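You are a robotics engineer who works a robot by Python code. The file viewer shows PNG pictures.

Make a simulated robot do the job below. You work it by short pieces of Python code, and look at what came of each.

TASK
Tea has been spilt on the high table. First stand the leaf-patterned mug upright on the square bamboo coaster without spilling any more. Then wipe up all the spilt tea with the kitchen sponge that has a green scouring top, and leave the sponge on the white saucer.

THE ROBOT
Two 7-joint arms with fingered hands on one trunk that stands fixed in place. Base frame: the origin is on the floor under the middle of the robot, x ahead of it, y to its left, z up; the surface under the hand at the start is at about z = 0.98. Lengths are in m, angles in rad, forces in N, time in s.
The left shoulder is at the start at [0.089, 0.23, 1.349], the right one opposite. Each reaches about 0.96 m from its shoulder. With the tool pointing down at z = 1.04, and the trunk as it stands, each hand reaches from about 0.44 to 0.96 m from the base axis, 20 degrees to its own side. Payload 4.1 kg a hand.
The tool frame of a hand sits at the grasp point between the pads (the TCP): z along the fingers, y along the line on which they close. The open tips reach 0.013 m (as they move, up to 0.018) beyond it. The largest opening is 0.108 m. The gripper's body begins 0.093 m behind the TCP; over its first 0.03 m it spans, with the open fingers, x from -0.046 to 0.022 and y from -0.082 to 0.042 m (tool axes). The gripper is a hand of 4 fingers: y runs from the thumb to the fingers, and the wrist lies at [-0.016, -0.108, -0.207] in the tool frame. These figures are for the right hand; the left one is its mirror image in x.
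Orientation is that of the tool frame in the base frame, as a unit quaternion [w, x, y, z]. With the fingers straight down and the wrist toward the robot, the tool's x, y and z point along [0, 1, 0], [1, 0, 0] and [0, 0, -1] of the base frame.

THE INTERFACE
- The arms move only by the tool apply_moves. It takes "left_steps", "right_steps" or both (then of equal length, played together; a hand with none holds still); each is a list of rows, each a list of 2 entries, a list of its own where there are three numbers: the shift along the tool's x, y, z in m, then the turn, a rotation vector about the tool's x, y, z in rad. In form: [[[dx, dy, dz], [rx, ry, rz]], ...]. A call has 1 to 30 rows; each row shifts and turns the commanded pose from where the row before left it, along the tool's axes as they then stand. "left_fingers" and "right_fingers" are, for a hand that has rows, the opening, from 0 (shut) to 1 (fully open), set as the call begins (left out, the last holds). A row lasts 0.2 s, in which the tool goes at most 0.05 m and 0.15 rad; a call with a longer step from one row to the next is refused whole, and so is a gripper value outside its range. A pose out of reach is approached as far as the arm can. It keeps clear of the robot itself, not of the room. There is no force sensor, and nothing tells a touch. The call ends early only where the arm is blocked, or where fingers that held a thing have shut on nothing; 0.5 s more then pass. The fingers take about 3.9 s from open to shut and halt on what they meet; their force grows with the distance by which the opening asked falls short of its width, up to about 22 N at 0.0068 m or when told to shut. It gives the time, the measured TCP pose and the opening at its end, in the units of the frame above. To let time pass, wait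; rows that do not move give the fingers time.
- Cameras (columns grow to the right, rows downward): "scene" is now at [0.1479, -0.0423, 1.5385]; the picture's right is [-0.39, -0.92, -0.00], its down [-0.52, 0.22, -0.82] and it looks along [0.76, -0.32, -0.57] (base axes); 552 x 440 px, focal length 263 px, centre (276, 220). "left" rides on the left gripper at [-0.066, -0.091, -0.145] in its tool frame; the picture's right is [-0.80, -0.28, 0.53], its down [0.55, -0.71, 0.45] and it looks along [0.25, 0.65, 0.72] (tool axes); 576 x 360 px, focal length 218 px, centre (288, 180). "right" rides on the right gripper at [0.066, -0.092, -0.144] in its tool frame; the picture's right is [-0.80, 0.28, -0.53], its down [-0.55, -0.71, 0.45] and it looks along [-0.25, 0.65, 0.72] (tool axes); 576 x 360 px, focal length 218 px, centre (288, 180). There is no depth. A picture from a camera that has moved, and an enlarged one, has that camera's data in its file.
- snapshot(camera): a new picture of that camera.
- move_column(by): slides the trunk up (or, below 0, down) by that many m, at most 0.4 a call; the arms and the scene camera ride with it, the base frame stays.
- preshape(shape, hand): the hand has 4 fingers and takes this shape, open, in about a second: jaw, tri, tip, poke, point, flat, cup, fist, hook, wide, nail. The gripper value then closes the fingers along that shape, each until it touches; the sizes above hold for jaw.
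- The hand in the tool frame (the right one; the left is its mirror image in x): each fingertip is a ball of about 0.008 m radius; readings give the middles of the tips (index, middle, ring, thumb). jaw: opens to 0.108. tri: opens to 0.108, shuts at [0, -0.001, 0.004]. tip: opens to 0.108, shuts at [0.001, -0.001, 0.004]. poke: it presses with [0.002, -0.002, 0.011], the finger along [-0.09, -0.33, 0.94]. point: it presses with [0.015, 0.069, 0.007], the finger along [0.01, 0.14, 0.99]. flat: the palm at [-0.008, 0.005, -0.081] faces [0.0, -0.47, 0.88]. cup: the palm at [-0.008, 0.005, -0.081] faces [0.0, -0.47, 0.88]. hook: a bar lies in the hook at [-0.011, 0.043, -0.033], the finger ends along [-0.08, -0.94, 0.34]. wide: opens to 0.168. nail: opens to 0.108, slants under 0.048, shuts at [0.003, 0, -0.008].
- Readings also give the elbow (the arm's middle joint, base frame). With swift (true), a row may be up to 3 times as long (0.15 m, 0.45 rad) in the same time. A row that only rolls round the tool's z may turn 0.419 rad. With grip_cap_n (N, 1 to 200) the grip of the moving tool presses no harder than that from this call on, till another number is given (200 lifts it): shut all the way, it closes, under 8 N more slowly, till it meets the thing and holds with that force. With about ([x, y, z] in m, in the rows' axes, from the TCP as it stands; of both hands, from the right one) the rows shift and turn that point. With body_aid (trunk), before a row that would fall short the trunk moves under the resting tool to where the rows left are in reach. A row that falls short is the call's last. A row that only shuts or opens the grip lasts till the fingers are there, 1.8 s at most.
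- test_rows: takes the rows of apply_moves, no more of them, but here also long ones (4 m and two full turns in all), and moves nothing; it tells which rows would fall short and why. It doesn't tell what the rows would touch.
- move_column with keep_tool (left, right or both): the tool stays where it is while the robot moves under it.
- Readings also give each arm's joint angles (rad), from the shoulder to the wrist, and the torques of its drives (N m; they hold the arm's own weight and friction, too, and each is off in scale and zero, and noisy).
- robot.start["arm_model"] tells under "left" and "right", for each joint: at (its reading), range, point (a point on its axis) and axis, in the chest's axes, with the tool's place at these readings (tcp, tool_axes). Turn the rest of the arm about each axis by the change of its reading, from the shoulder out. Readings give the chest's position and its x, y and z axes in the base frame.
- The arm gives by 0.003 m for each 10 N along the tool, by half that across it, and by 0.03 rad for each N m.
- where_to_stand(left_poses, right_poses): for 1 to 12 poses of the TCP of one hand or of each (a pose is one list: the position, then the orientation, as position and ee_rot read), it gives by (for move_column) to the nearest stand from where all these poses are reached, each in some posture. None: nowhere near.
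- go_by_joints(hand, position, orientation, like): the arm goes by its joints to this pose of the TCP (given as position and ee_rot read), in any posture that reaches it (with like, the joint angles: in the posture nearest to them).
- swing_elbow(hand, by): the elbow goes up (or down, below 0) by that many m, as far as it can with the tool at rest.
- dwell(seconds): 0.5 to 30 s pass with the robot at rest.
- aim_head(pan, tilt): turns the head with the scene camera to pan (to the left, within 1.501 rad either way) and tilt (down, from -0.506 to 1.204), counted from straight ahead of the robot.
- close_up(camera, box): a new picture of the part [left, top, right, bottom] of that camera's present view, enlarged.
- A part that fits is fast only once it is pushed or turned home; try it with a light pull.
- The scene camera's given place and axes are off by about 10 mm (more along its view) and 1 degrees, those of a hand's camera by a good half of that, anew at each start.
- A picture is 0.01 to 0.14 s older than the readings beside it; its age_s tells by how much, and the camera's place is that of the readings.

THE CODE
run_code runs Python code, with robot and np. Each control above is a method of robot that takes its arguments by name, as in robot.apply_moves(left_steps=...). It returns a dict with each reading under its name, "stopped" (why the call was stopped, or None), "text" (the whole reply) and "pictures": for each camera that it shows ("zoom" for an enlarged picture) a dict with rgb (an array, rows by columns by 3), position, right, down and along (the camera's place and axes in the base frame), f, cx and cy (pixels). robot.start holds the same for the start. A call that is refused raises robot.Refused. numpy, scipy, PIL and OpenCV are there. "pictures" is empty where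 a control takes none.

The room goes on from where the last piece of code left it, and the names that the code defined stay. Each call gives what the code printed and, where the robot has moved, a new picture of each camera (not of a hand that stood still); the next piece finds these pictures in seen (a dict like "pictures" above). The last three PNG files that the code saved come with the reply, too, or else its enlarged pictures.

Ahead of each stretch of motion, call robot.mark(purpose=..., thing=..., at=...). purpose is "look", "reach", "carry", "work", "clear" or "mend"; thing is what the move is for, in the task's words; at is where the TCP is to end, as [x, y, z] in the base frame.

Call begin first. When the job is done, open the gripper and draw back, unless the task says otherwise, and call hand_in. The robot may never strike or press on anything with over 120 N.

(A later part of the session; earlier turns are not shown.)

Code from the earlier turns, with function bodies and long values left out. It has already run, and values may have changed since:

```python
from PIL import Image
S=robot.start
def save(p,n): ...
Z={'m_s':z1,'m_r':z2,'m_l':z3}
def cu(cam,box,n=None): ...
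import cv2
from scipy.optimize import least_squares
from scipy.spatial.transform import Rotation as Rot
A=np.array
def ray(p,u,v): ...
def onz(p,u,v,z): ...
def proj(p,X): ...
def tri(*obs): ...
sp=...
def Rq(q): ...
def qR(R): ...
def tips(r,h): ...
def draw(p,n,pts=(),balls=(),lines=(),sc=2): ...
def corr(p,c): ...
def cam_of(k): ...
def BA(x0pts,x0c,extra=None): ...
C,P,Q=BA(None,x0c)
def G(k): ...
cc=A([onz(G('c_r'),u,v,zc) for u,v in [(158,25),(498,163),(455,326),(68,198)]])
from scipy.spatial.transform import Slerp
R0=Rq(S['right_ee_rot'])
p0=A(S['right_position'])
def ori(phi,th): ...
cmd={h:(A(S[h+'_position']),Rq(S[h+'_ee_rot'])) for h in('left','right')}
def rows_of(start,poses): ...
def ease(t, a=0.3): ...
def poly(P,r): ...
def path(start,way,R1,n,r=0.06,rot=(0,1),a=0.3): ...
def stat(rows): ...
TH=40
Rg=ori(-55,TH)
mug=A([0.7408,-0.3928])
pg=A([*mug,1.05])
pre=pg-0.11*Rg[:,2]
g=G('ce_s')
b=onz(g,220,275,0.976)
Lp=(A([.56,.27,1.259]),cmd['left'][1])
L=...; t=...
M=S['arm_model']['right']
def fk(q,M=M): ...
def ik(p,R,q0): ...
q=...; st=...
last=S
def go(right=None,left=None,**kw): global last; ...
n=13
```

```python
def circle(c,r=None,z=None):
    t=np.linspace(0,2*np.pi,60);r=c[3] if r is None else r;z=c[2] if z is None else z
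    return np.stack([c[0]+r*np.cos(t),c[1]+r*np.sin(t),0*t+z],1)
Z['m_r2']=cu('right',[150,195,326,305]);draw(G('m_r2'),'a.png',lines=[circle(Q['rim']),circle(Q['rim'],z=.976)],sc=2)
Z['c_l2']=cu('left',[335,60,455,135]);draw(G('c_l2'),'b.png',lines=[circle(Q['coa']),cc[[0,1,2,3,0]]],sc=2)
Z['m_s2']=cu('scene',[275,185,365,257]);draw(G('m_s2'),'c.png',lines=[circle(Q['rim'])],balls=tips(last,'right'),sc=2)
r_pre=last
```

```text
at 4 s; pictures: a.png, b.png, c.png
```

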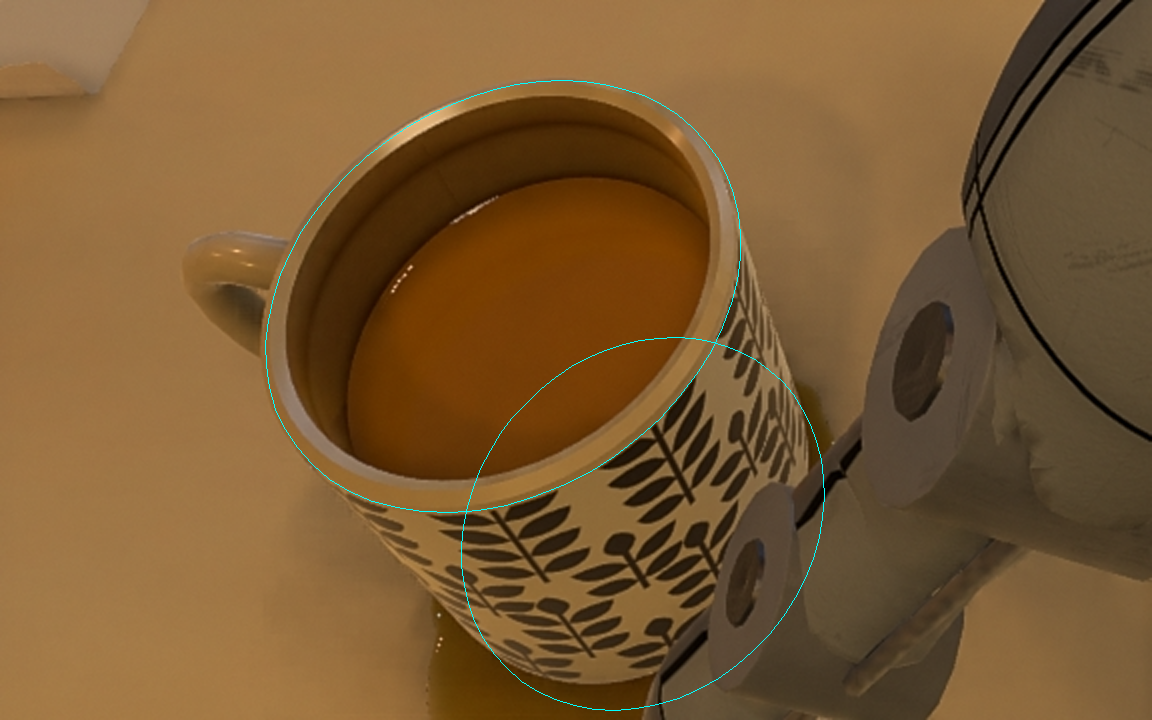

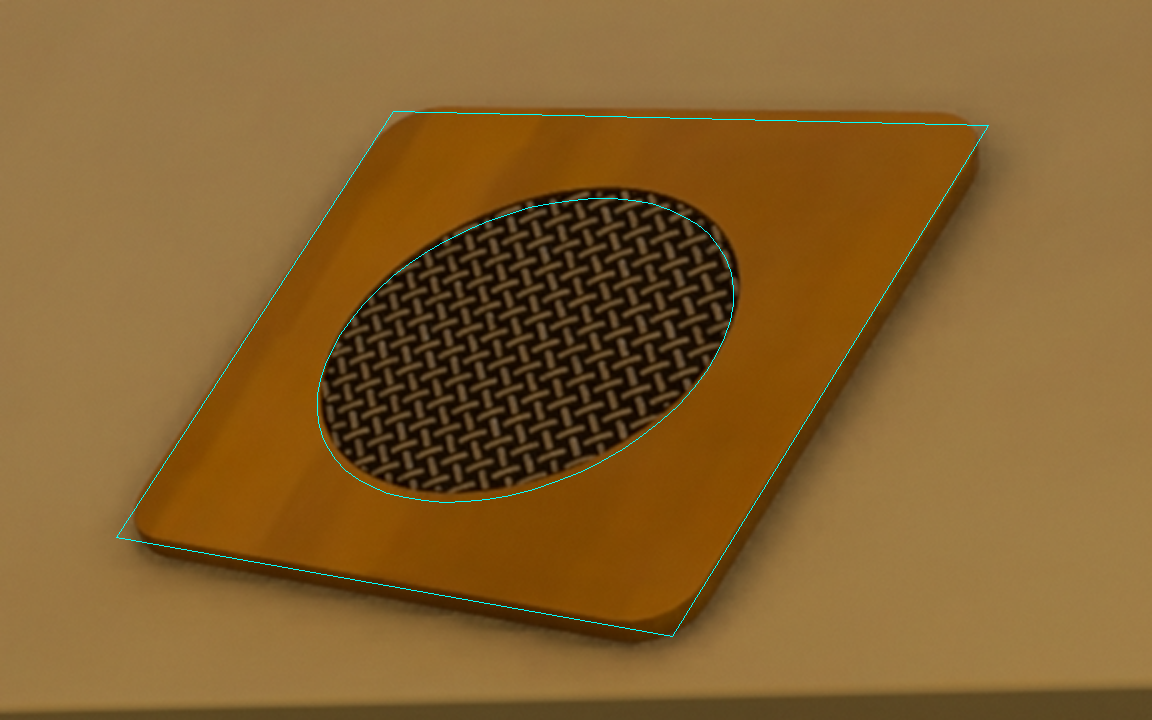

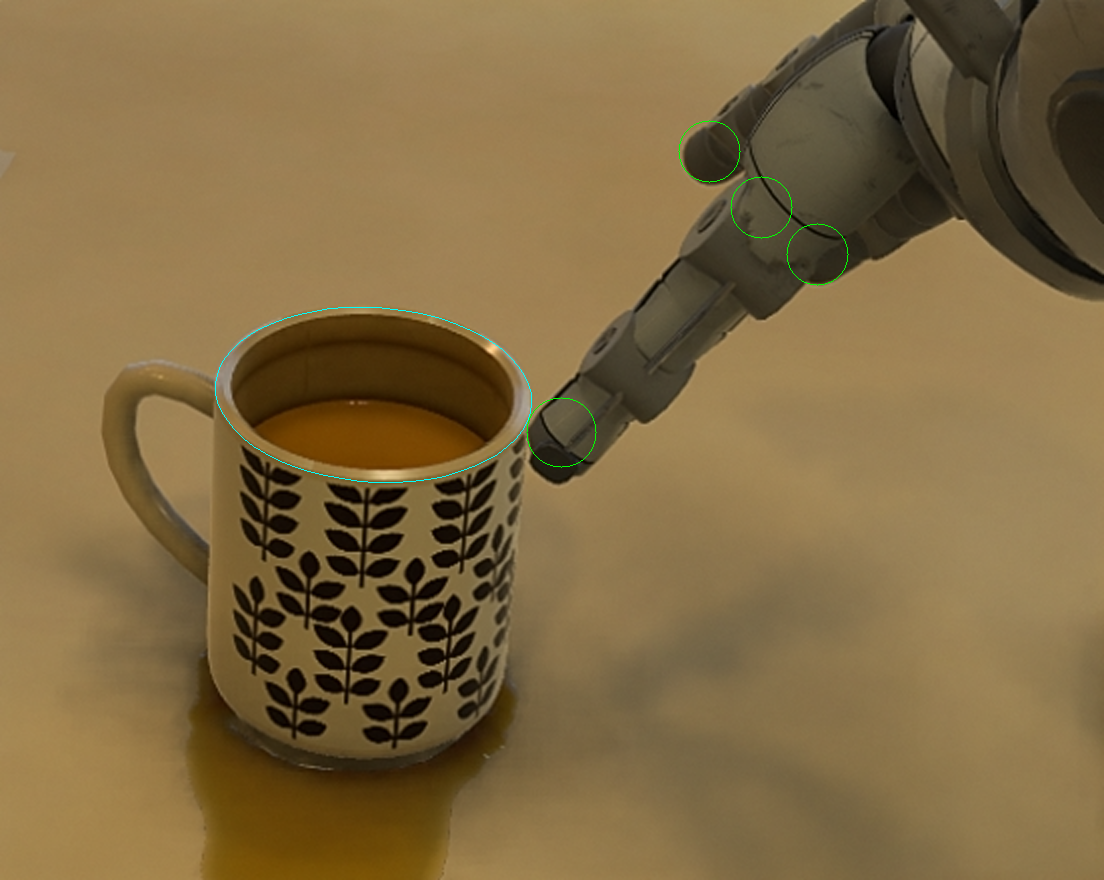

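```python
zh=A([np.cos(np.radians(35)),np.sin(np.radians(35)),0])
pg=A([*mug,1.057])-0.002*zh+A([0.0005,-0.0008,0])
robot.mark(purpose='reach',thing='leaf-patterned mug',at=pg.tolist())
r=go(right=path(cmd['right'],[pg],Rg,7))
if r['stopped'] is None and np.linalg.norm(A(r['right_position'])-pg)<0.005:
    r=go(right=[cmd['right']],right_fingers=0)
    Z['g_s']=cu('scene',[270,190,360,262]);draw(G('g_s'),'a.png',lines=[circle(Q['rim'])],balls=tips(last,'right'),sc=2)
    Z['g_r']=cu('right',[150,130,422,300]);draw(G('g_r'),'b.png',lines=[circle(Q['rim'])],balls=tips(last,'right'),sc=2)
    T=tips(last,'right');print(T,np.linalg.norm(T[:,:2]-mug,axis=1))
```

```text
right 7 (np.float64(0.0189), np.float64(0.0))
right pos [0.7378, -0.392, 1.0561] err [-0.0019  0.0027 -0.0009] [-0.0001  0.0002  0.001 ]
stopped None t 5.8 gap 0.1078 tips [[0.0093, 0.0605, 0.0038], [-0.01, 0.0619, 0.0039], [-0.0279, 0.0624, 0.0008], [-0.0067, -0.0608, 0.0017]] 
q [0.501, 0.942, -0.211, 1.656, -2.611, 1.152, -1.56] tau [19.32, 15.32, 7.53, 5.01, 0.12, -0.74, -0.04] elbow [0.2561, -0.5286, 1.1402] chest [0.004, -0.0014, 1.3182]
right 1 (np.float64(0.0), np.float64(0.0))
right pos [0.7379, -0.3924, 1.0557] err [-0.0018  0.0023 -0.0013] [0.0004 0.005  0.0015]
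stopped None t 7.9 gap 0.0727 tips [[0.0092, 0.0452, 0.004], [-0.0089, 0.045, 0.0037], [-0.0283, 0.04, 0.0003], [-0.0057, -0.0426, 0.0024]] 
q [0.501, 0.942, -0.209, 1.655, -2.609, 1.154, -1.56] tau [20.03, 15.79, 7.93, 5.52, 0.29, -1.0, -0.07] elbow [0.2561, -0.5286, 1.1402] chest [0.0041, -0.0008, 1.3193]
[[ 0.7718 -0.4239  1.0584]
 [ 0.7601 -0.4318  1.047 ]
 [ 0.7432 -0.4375  1.0372]
 [ 0.7111 -0.3592  1.0503]] [0.0439 0.0435 0.0447 0.0449]
at 9 s; pictures: scene, right, a.png, b.png
```

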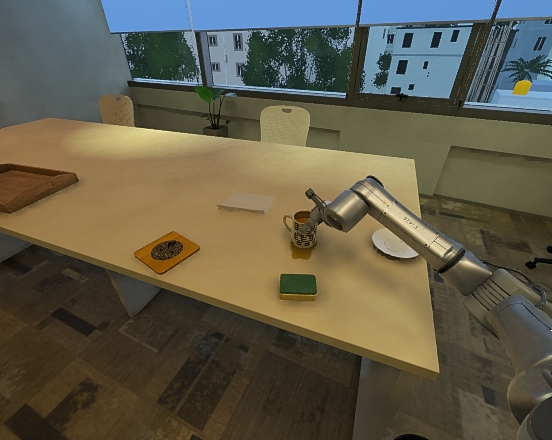

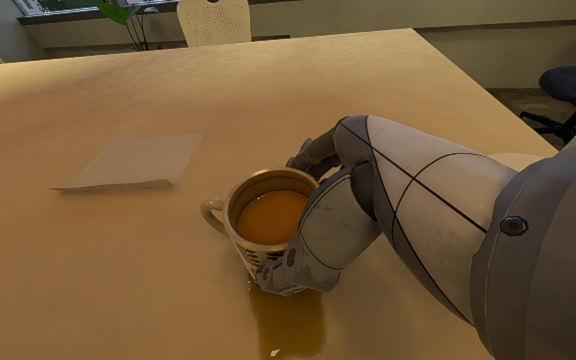

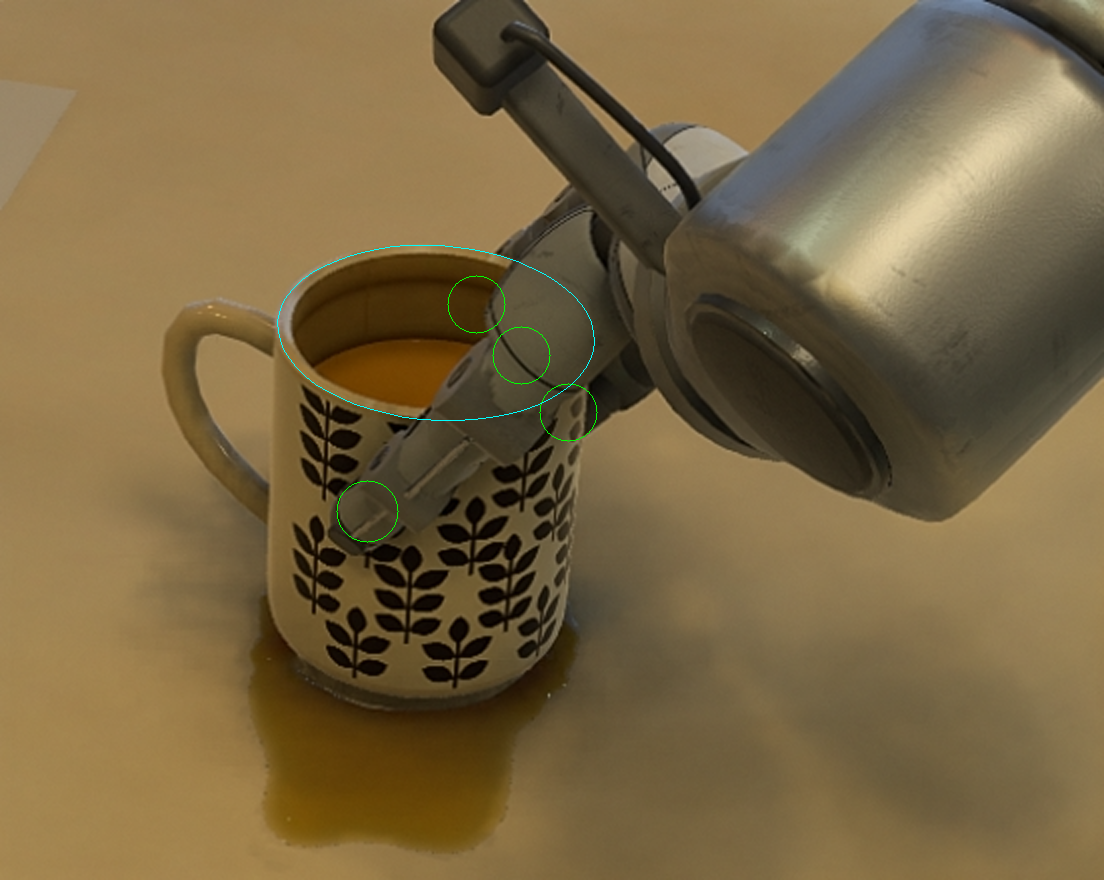

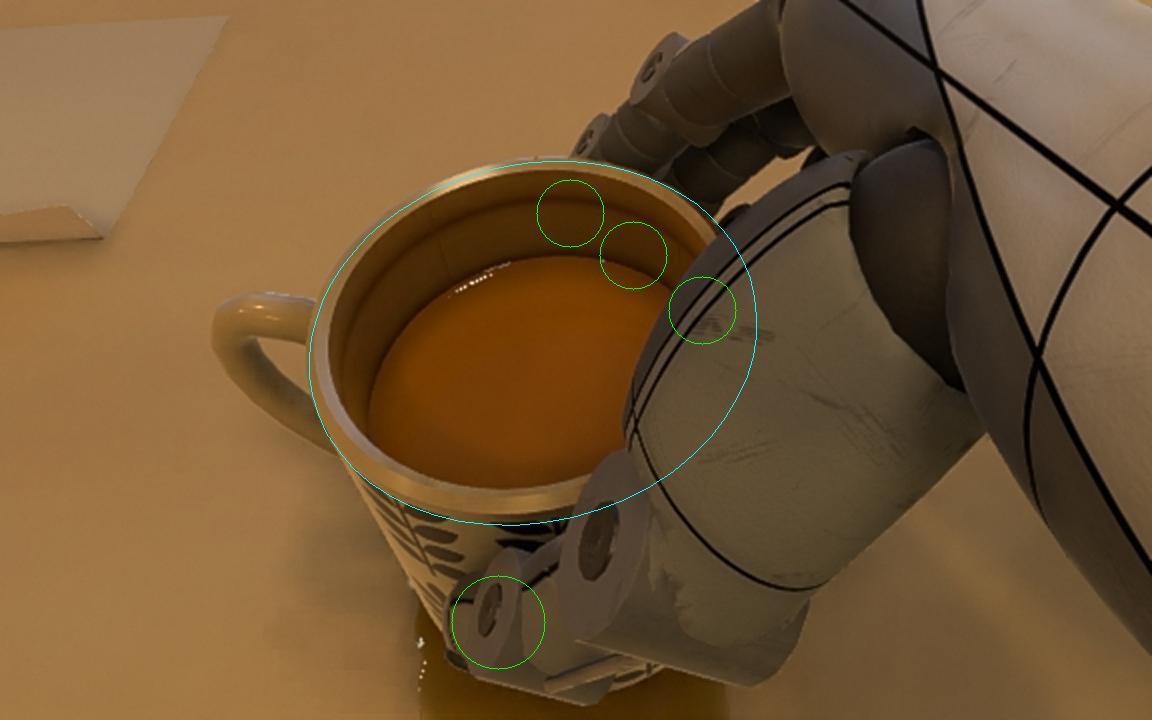

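```python
r_grasp=last
pc=pg+A([0.878-mug[0],0.029-mug[1],0.008])
robot.mark(purpose='carry',thing='leaf-patterned mug',at=pc.tolist())
r=go(right=path(cmd['right'],[pg+[0,0,0.04]],Rg,6,a=0.5))
d=A(last['right_position'])-r_grasp['right_position']
rim=Q['rim']+np.r_[d,0]
Z['h_s']=cu('scene',[270,190,360,262]);draw(G('h_s'),'a.png',lines=[circle(rim)],sc=2)
Z['h_r']=cu('right',[150,130,422,300]);draw(G('h_r'),'b.png',lines=[circle(rim)],sc=2)
```

```text
right 6 (np.float64(0.01), np.float64(0.0))
right pos [0.7393, -0.3933, 1.0982] err [-0.0004  0.0014  0.0012] [0.0004 0.005  0.0015]
stopped None t 10.3 gap 0.0708 tips [[0.0092, 0.0452, 0.004], [-0.0091, 0.0457, 0.0043], [-0.0283, 0.04, 0.0003], [-0.0057, -0.0426, 0.0024]] 
q [0.546, 0.974, -0.178, 1.682, -2.56, 1.229, -1.58] tau [22.28, 17.17, 10.18, 6.32, 0.06, -1.66, 0.24] elbow [0.2656, -0.5356, 1.161] chest [0.0053, 0.0002, 1.3178]
at 10 s; pictures: scene, right, a.png, b.png
```

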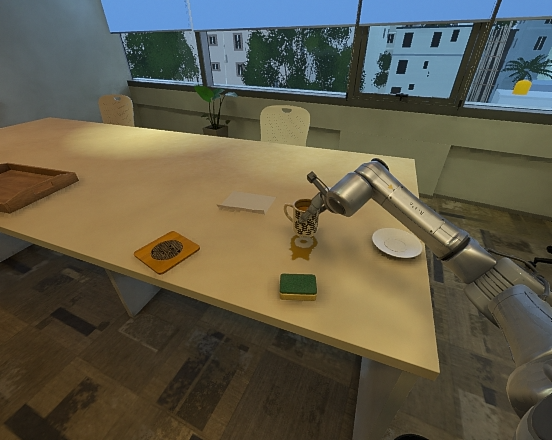

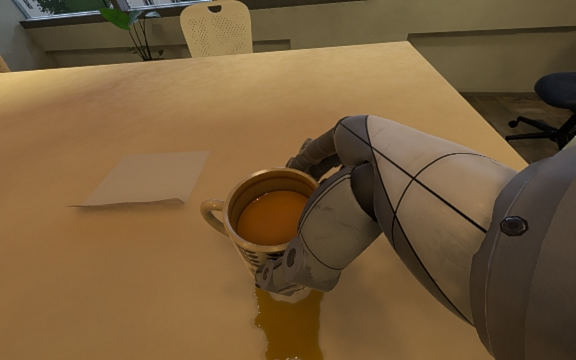

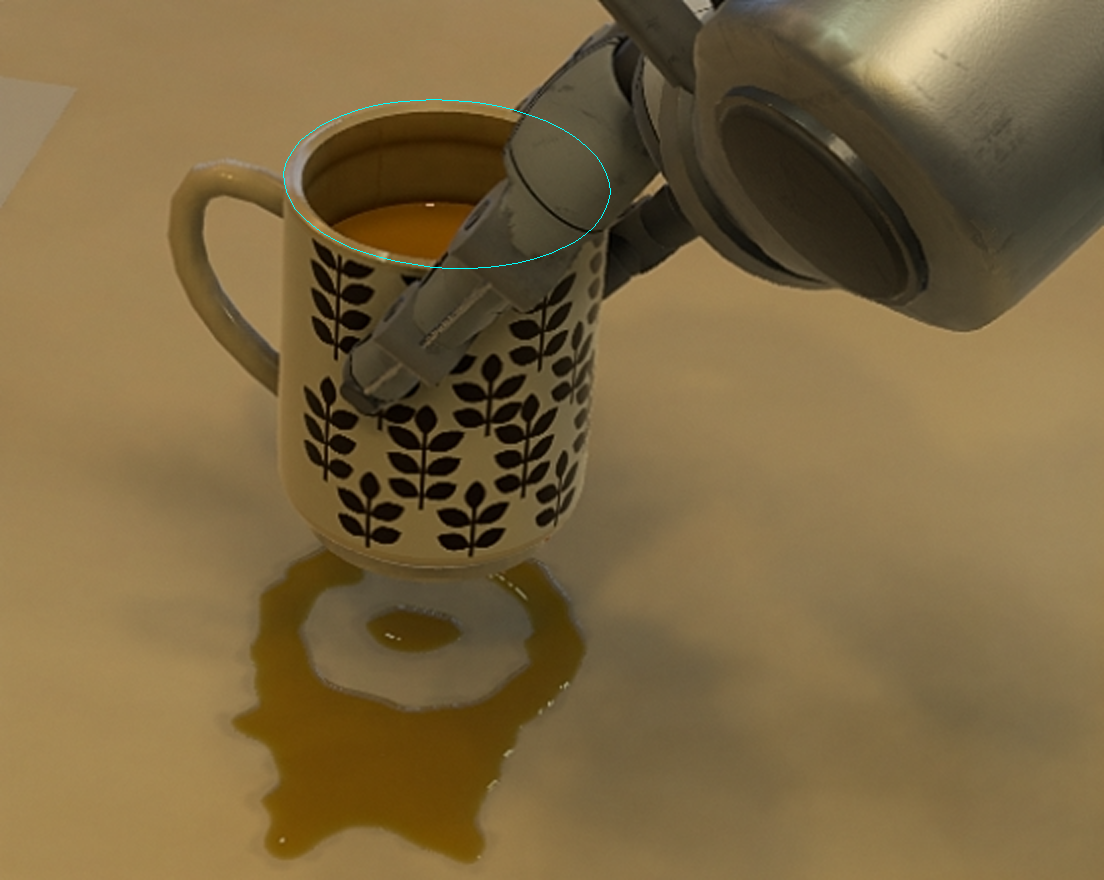

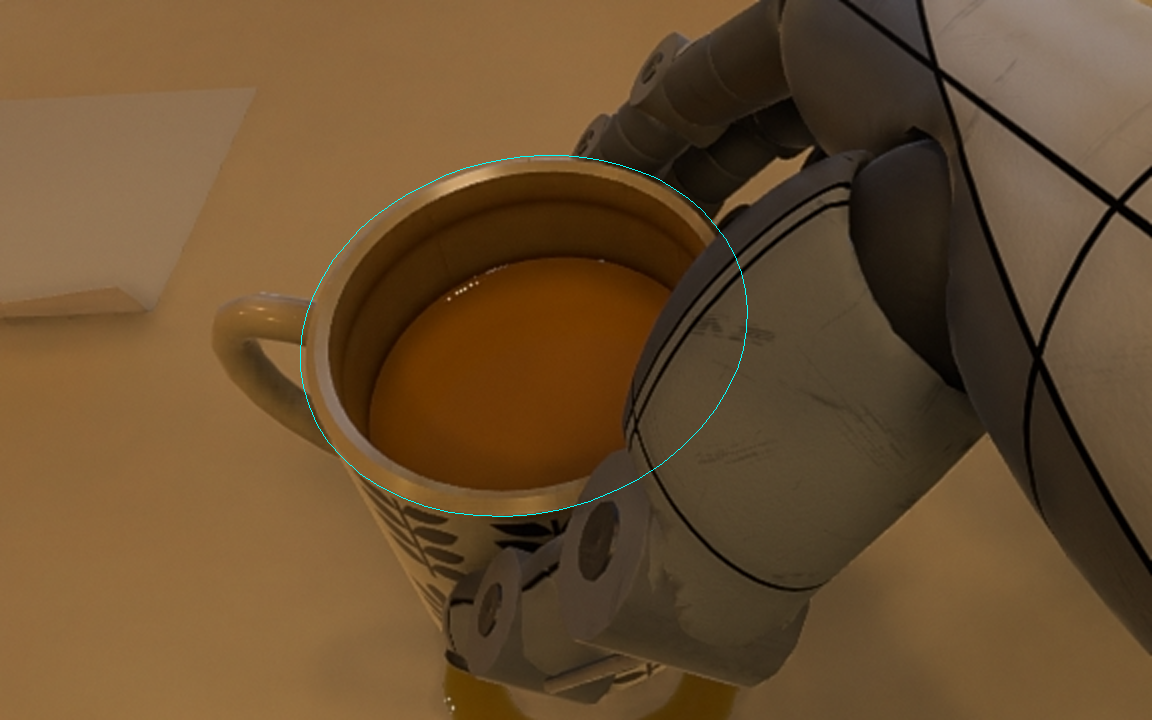

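```python
Rc=ori(-40,TH)
L=path(cmd['right'],[pc+[0,0,0.04],pc+[0,0,0.008]],Rc,24,r=0.05,a=0.45)
t=robot.test_rows(right_steps=rows_of(cmd['right'],L));print(t['text'])
if 'every row is in reach' in t['text']:
    r=go(right=L)
    def held(r):
        R=Rq(r['right_ee_rot'])@Rq(r_grasp['right_ee_rot']).T
        return np.r_[R@(Q['rim'][:3]-r_grasp['right_position'])+r['right_position'],Q['rim'][3]]
    rim=held(last);print(rim)
    Z['i_s']=cu('scene',[105,195,215,283]);draw(G('i_s'),'a.png',lines=[circle(rim),circle(Q['coa']),circle(rim,r=.033,z=rim[2]-.102)],sc=2)
    Z['i_r']=cu('right',[120,140,472,360]);draw(G('i_r'),'b.png',lines=[circle(rim),circle(Q['coa']),cc[[0,1,2,3,0]]],sc=2)
```

```text
every row is in reach
right fingertips at the last pose, as now bent (base frame): [[0.916, 0.006, 1.077], [0.907, -0.005, 1.065], [0.892, -0.014, 1.056], [0.841, 0.054, 1.069]]
right 24 (np.float64(0.0286), np.float64(0.0175))
right pos [0.8759, 0.0283, 1.0733] err [-0.001   0.0012  0.0003] [-0.0003  0.0001 -0.0025]
stopped None t 16.3 gap 0.0708 tips [[0.0092, 0.0452, 0.004], [-0.0091, 0.0457, 0.0043], [-0.0273, 0.0402, -0.0001], [-0.0039, -0.0436, 0.0031]] 
q [1.316, 0.37, -1.005, 0.944, -2.595, 0.998, -1.243] tau [33.7, 8.29, 8.51, 4.19, -0.3, -1.2, 0.17] elbow [0.4684, -0.2592, 1.2572] chest [0.0073, 0.0012, 1.3186]
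[0.8787 0.0287 1.0956 0.0403]
at 16 s; pictures: scene, right, a.png, b.png
```

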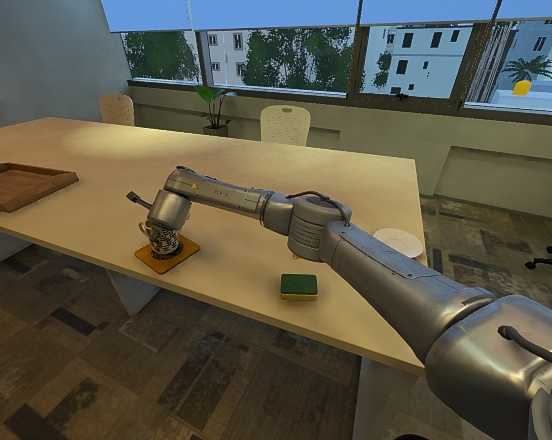

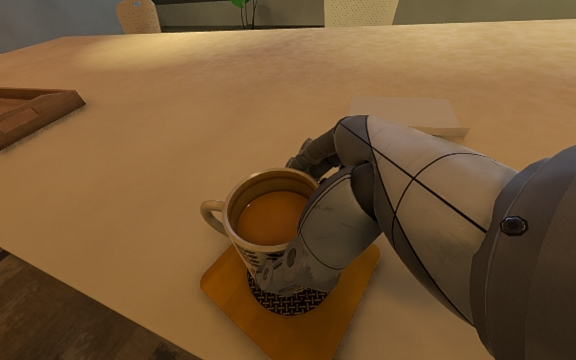

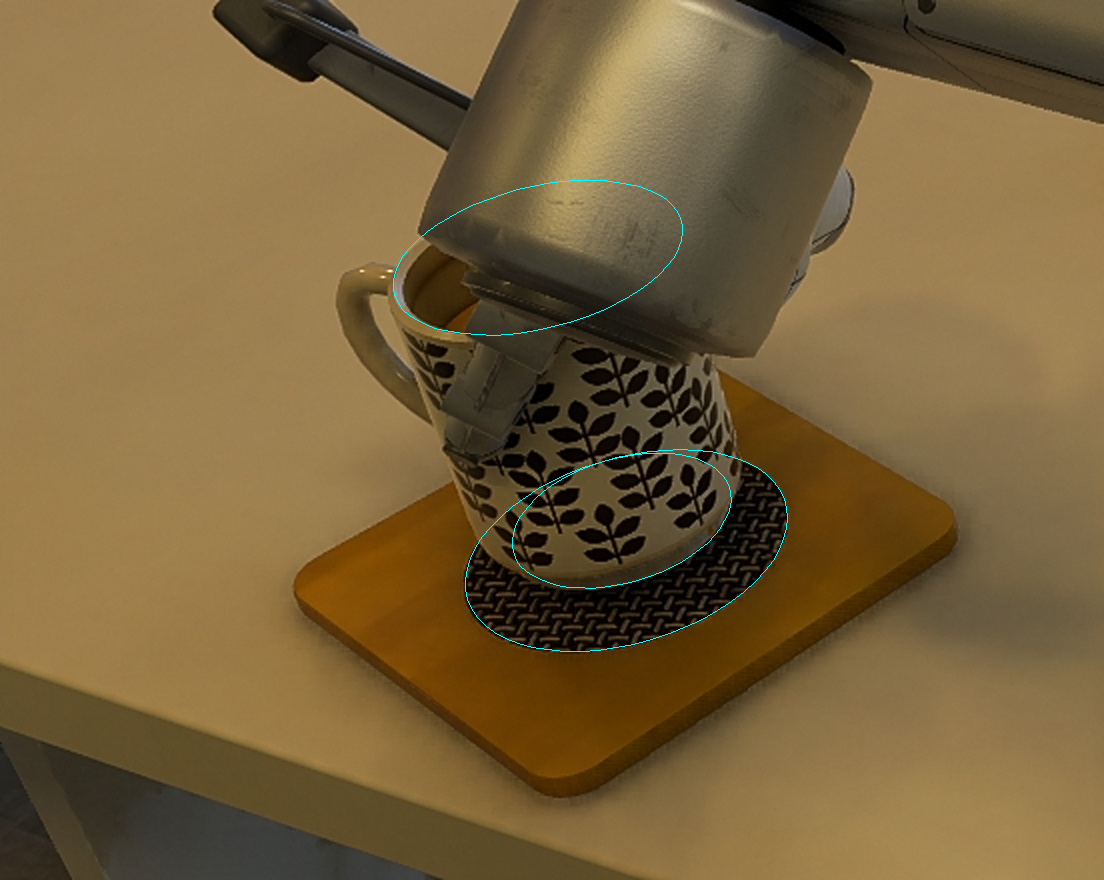

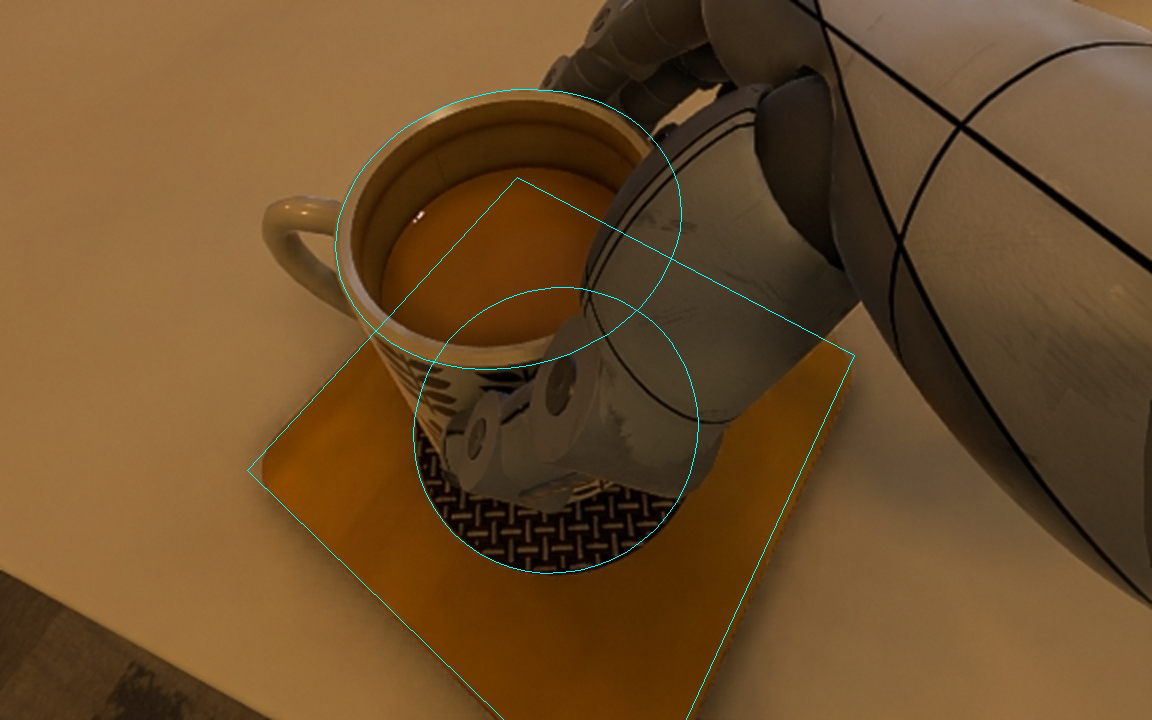

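```python
r=go(right=path(cmd['right'],[pc+[0,0,-0.002]],Rc,4,a=0.5))
rim=held(last);print(rim)
Z['j_s']=cu('scene',[125,215,205,279]);draw(G('j_s'),'a.png',lines=[circle(rim)],sc=2)
Z['j_l']=cu('left',[335,45,463,125]);draw(G('j_l'),'b.png',lines=[circle(rim)],sc=2)
```

```text
right 4 (np.float64(0.0035), np.float64(0.0))
right pos [0.8759, 0.0271, 1.0655] err [-0.001   0.      0.0025] [ 0.0014  0.0009 -0.0019]
stopped None t 17.6 gap 0.0708 tips [[0.0092, 0.0452, 0.004], [-0.0091, 0.0457, 0.0043], [-0.0273, 0.0402, -0.0001], [-0.0044, -0.0426, 0.0033]] 
q [1.306, 0.367, -1.009, 0.939, -2.601, 0.988, -1.237] tau [32.27, 7.51, 7.77, 3.97, -0.02, -0.95, 0.03] elbow [0.4667, -0.2549, 1.254] chest [0.0068, 0.0013, 1.3186]
[0.8787 0.0274 1.0878 0.0403]
at 18 s; pictures: scene, right, a.png, b.png
```

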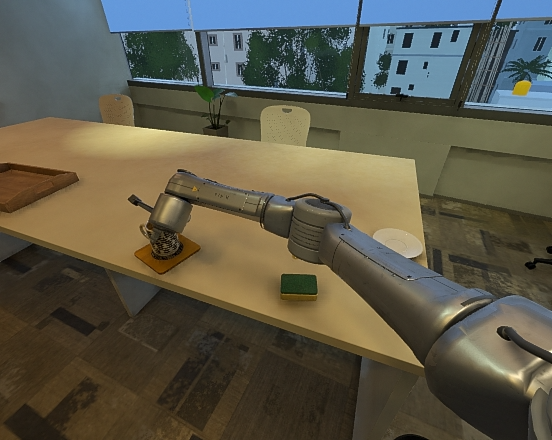

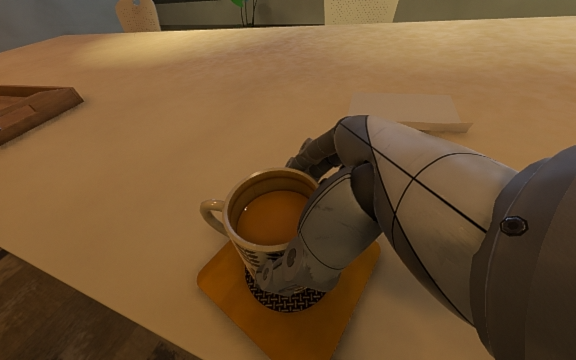

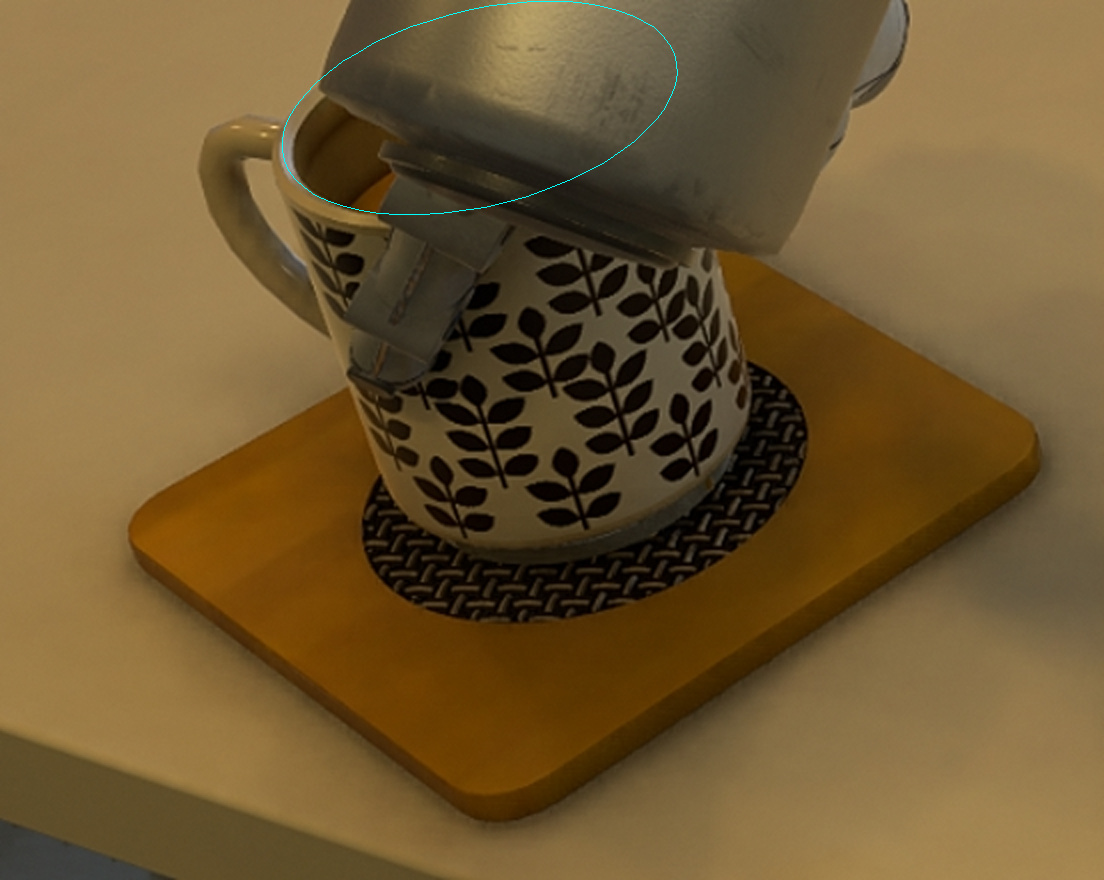

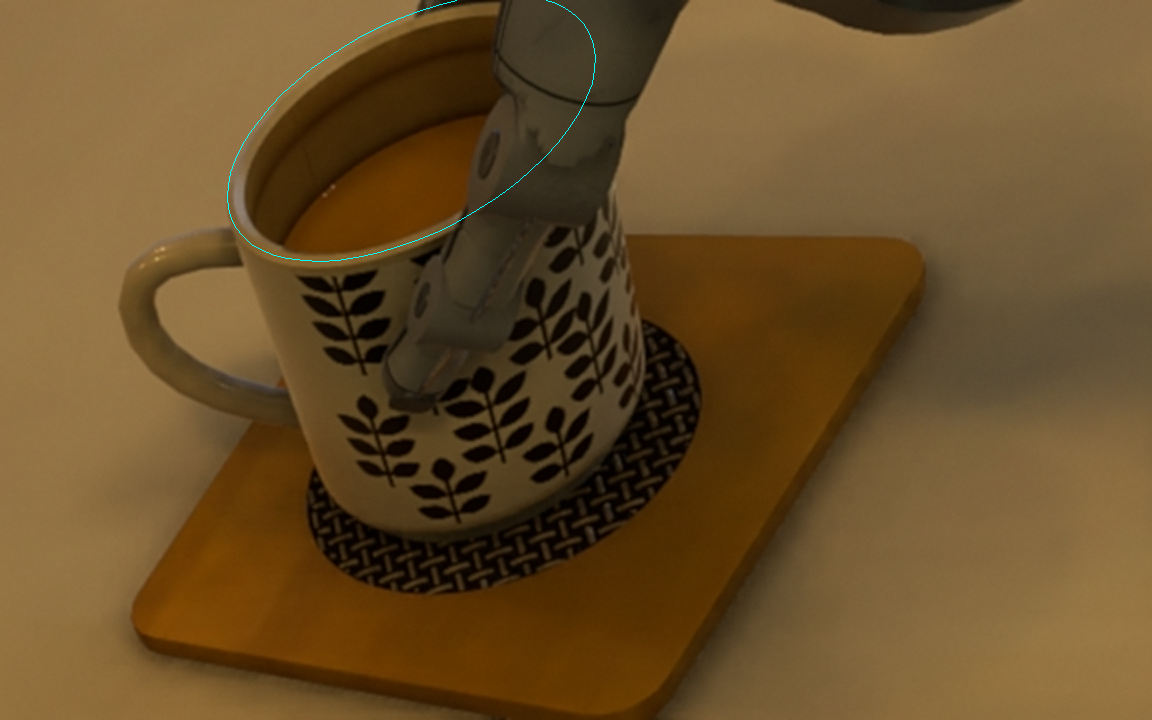

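```python
back=cmd['right'][0]-0.11*Rc[:,2]
robot.mark(purpose='clear',thing='leaf-patterned mug',at=back.tolist())
r=go(right=[cmd['right']],right_fingers=1)
sc=np.mean([P[k] for k in sp],0);ax=(P['FL']+P['FR']-P['NL']-P['NR']);phs=np.degrees(np.arctan2(ax[1],ax[0]));print(sc,phs)
Rs=ori(phs,0);ps=A([sc[0],sc[1],0.998])+0.007*Rs[:,0]
if r['right_finger_gap']>0.10:
    L=path(cmd['right'],[back,ps+[0.03,0.03,0.14],ps+[0,0,0.06]],Rs,18,r=0.07,rot=(0.15,0.95),a=0.25)
    t=robot.test_rows(right_steps=rows_of(cmd['right'],L));print(t['text'])
    if 'every row is in reach' in t['text']:
        robot.mark(purpose='reach',thing='kitchen sponge',at=ps.tolist())
        r=go(right=L)
        spo=A([P[k] for k in ['FL','FR','NR','NL','FL']])
        Z['k_s']=cu('scene',[115,200,215,280]);draw(G('k_s'),'a.png',sc=1)
        Z['k_r']=cu('right',[120,140,472,360]);draw(G('k_r'),'b.png',lines=[spo],sc=2)
```

```text
right 1 (np.float64(0.0), np.float64(0.0))
right pos [0.8754, 0.0276, 1.0667] err [-0.0015  0.0005  0.0037] [ 0.0022 -0.0008 -0.0022]
stopped None t 19.2 gap 0.105 tips [[0.0095, 0.0597, 0.0033], [-0.0089, 0.0607, 0.004], [-0.0276, 0.0618, 0.0008], [-0.0073, -0.0613, 0.0022]] 
q [1.306, 0.368, -1.011, 0.942, -2.604, 0.988, -1.232] tau [29.42, 8.32, 6.61, 3.67, -0.01, -0.51, -0.02] elbow [0.4656, -0.2615, 1.2551] chest [0.0057, 0.0009, 1.3186]
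[ 0.5637 -0.2776  1.0086] -26.860977108873794
every row is in reach
right fingertips at the last pose, as now bent (base frame): [[0.623, -0.289, 1.055], [0.616, -0.306, 1.055], [0.608, -0.323, 1.058], [0.508, -0.249, 1.057]]
right 18 (np.float64(0.0337), np.float64(0.0671))
right pos [0.5648, -0.27, 1.0584] err [-0.0021  0.0014  0.0004] [ 0.0038 -0.0024 -0.0019]
stopped None t 24.0 gap 0.105 tips [[0.0095, 0.0597, 0.0033], [-0.0089, 0.0607, 0.004], [-0.0275, 0.0612, 0.0011], [-0.0073, -0.0613, 0.0022]] 
q [1.152, 1.222, -1.145, 2.086, -2.262, 1.508, -1.522] tau [19.64, 9.39, 7.77, 0.9, -0.01, 0.16, 0.06] elbow [0.327, -0.5355, 1.333] chest [0.0043, 0.0009, 1.3227]
at 24 s; pictures: scene, right, a.png, b.png
```

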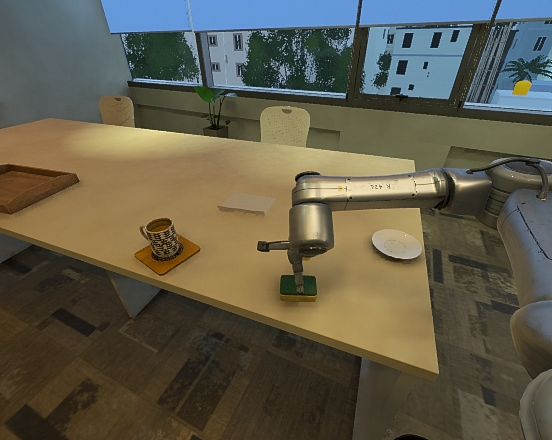

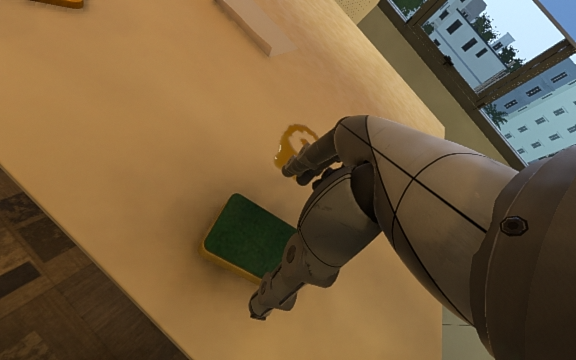

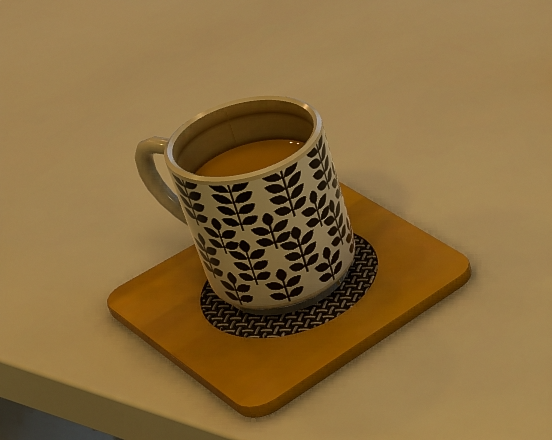

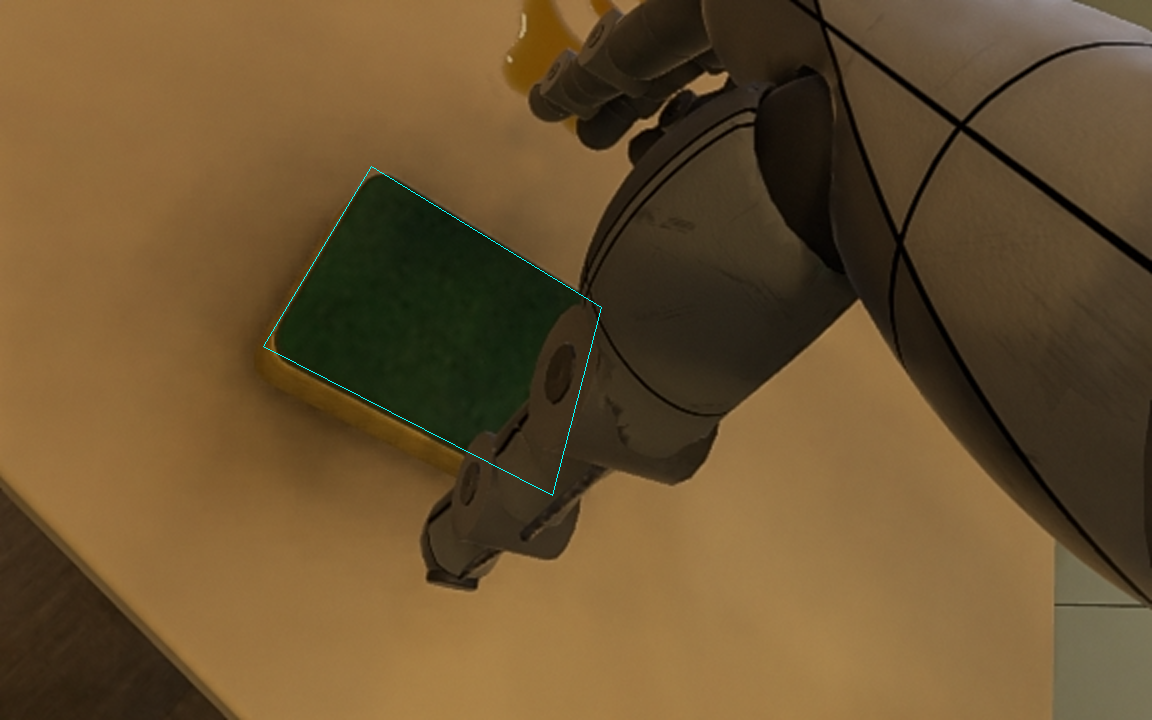

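```python
ZT=0.976
U=Rs[:,1].copy();V=Rs[:,0].copy();O=A([*mug,ZT])
def rect(p,ur=(-0.14,0.10),vr=(-0.10,0.10),s=2500,grid=0.02):
    us=np.arange(ur[1],ur[0],-1/s);vs=np.arange(vr[1],vr[0],-1/s)
    X=O+us[:,None,None]*U+vs[None,:,None]*V
    uv=proj(p,X).astype(np.float32)
    im=cv2.remap(np.asarray(p['rgb']).astype(np.uint8),uv[...,0]-.5,uv[...,1]-.5,cv2.INTER_CUBIC)
    for u in np.arange(np.ceil(ur[0]/grid)*grid,ur[1],grid):
        y=int((ur[1]-u)*s);cv2.putText(im,'%d'%round(u*100),(0,y+4),0,0.4,(255,255,255))
        for v in np.arange(np.ceil(vr[0]/grid)*grid,vr[1],grid): cv2.circle(im,(int((vr[1]-v)*s),y),1,(0,255,255),-1)
    for v in np.arange(np.ceil(vr[0]/grid)*grid,vr[1],grid): cv2.putText(im,'%d'%round(v*100),(int((vr[1]-v)*s)-6,12),0,0.4,(255,255,255))
    return im
def box_of(cam,X,m=4):
    p=robot.snapshot(camera=cam)['pictures'][cam];uv=proj(corr(p,C[cam_of('x_'+cam)]),X);h,w=p['rgb'].shape[:2]
    return [int(max(0,uv[:,0].min()-m)),int(max(0,uv[:,1].min()-m)),int(min(w,uv[:,0].max()+m)),int(min(h,uv[:,1].max()+m))]
area=A([O+u*U+v*V for u in(-.13,.08) for v in(-.08,.08)])
print(box_of('right',area),box_of('left',area))
Z['w_r']=cu('right',box_of('right',area))
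Image.fromarray(np.hstack([rect(G('h_s')),rect(G('w_r')),rect(G('m_r'))])).save('a.png')
cu('scene',[180,190,300,286],'b.png')
cu('right',[40,0,330,181],'c.png')
print((sc-O)@U,(sc-O)@V,(Q['sau'][:3]-O)@U,(Q['sau'][:3]-O)@V,(P['pap1']-O)@U,(P['pap1']-O)@V)
```

```text
[229, 91, 347, 233] [575, 0, 576, 46]
-0.21000448348831904 0.022738690107332038 -0.012161548735273739 -0.29383749569793494 0.1601654039914762 0.14591780620432726
at 24 s; pictures: a.png, b.png, c.png
```

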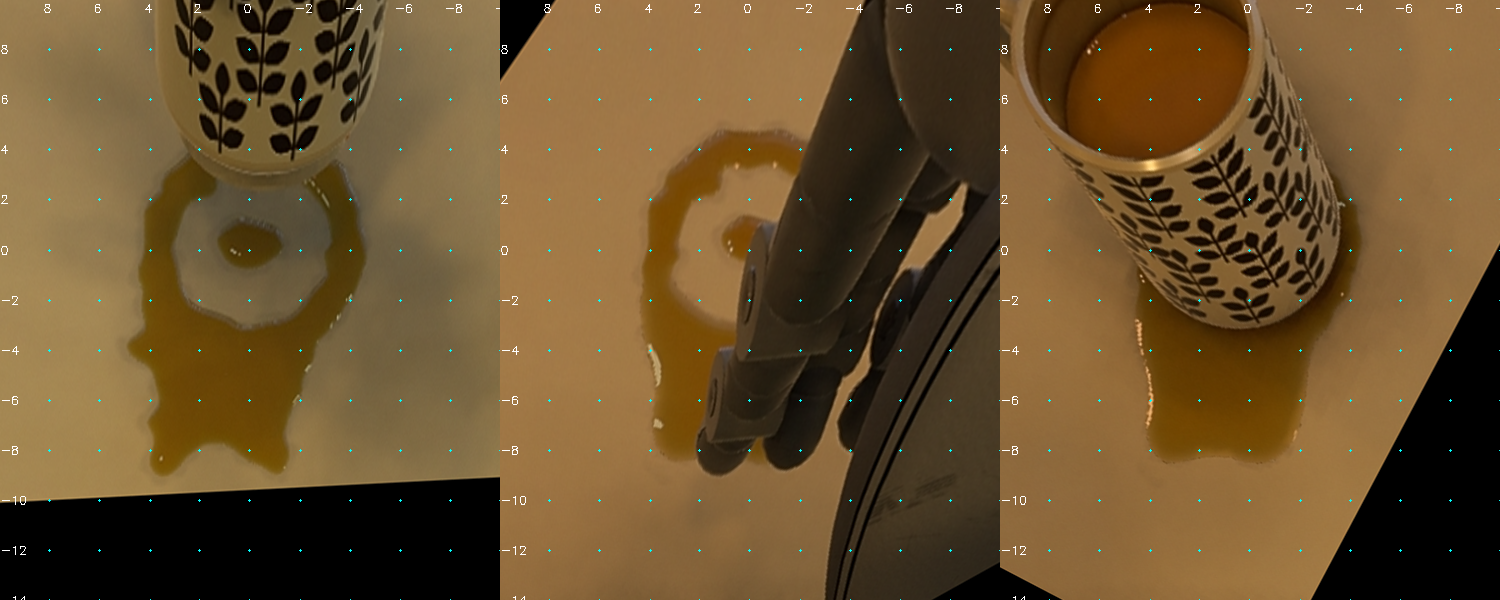

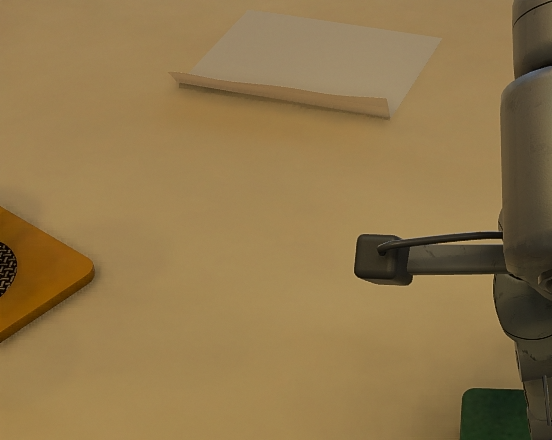

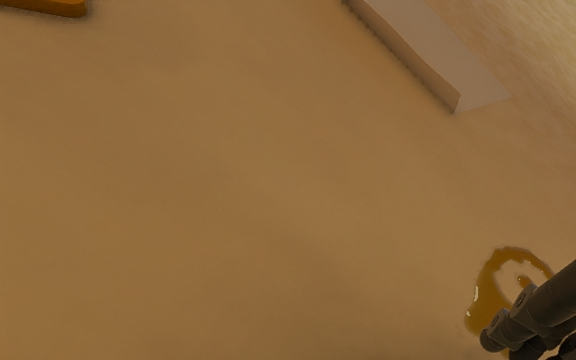

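```python
ps2=ps+A([0.0015,-0.001,0])
robot.mark(purpose='reach',thing='kitchen sponge',at=ps2.tolist())
r=go(right=path(cmd['right'],[ps2],Rs,5,a=0.45),right_fingers=0.82)
if r['stopped'] is None:
    r=go(right=[cmd['right']],right_fingers=0,grip_cap_n=12)
    Z['l_s']=cu('scene',[260,255,340,319]);draw(G('l_s'),'a.png',lines=[spo],balls=tips(last,'right'),sc=2)
    Z['l_r']=cu('right',[120,120,472,340]);draw(G('l_r'),'b.png',lines=[spo],sc=2)
```

```text
right 5 (np.float64(0.0178), np.float64(0.0))
right pos [0.5651, -0.2725, 0.9986] err [-0.0033 -0.0001  0.0006] [ 0.0038 -0.0024 -0.0019]
stopped None t 25.5 gap 0.0907 tips [[0.0092, 0.0532, 0.0051], [-0.0099, 0.0515, 0.0033], [-0.0266, 0.0531, 0.0003], [-0.0063, -0.0523, 0.0033]] 
q [1.065, 1.169, -1.197, 2.049, -2.384, 1.45, -1.478] tau [19.03, 10.76, 7.96, 2.11, -0.08, 0.13, 0.08] elbow [0.3306, -0.5333, 1.3004] chest [0.0042, 0.0008, 1.3227]
right 1 (np.float64(0.0), np.float64(0.0))
right pos [0.5654, -0.2713, 1.0] err [-0.003   0.0011  0.002 ] [ 0.0045  0.0004 -0.0019]
stopped None t 30.2 gap 0.0128 tips [[0.0068, -0.0033, 0.002], [-0.0099, 0.0006, 0.0037], [-0.0267, 0.0043, 0.0016], [-0.0041, -0.0414, 0.0022]] 
q [1.066, 1.168, -1.197, 2.049, -2.381, 1.452, -1.48] tau [18.9, 10.09, 7.39, 1.15, -0.1, 0.15, -0.04] elbow [0.3309, -0.5307, 1.3] chest [0.0038, 0.001, 1.3227]
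at 30 s; pictures: scene, right, a.png, b.png
```

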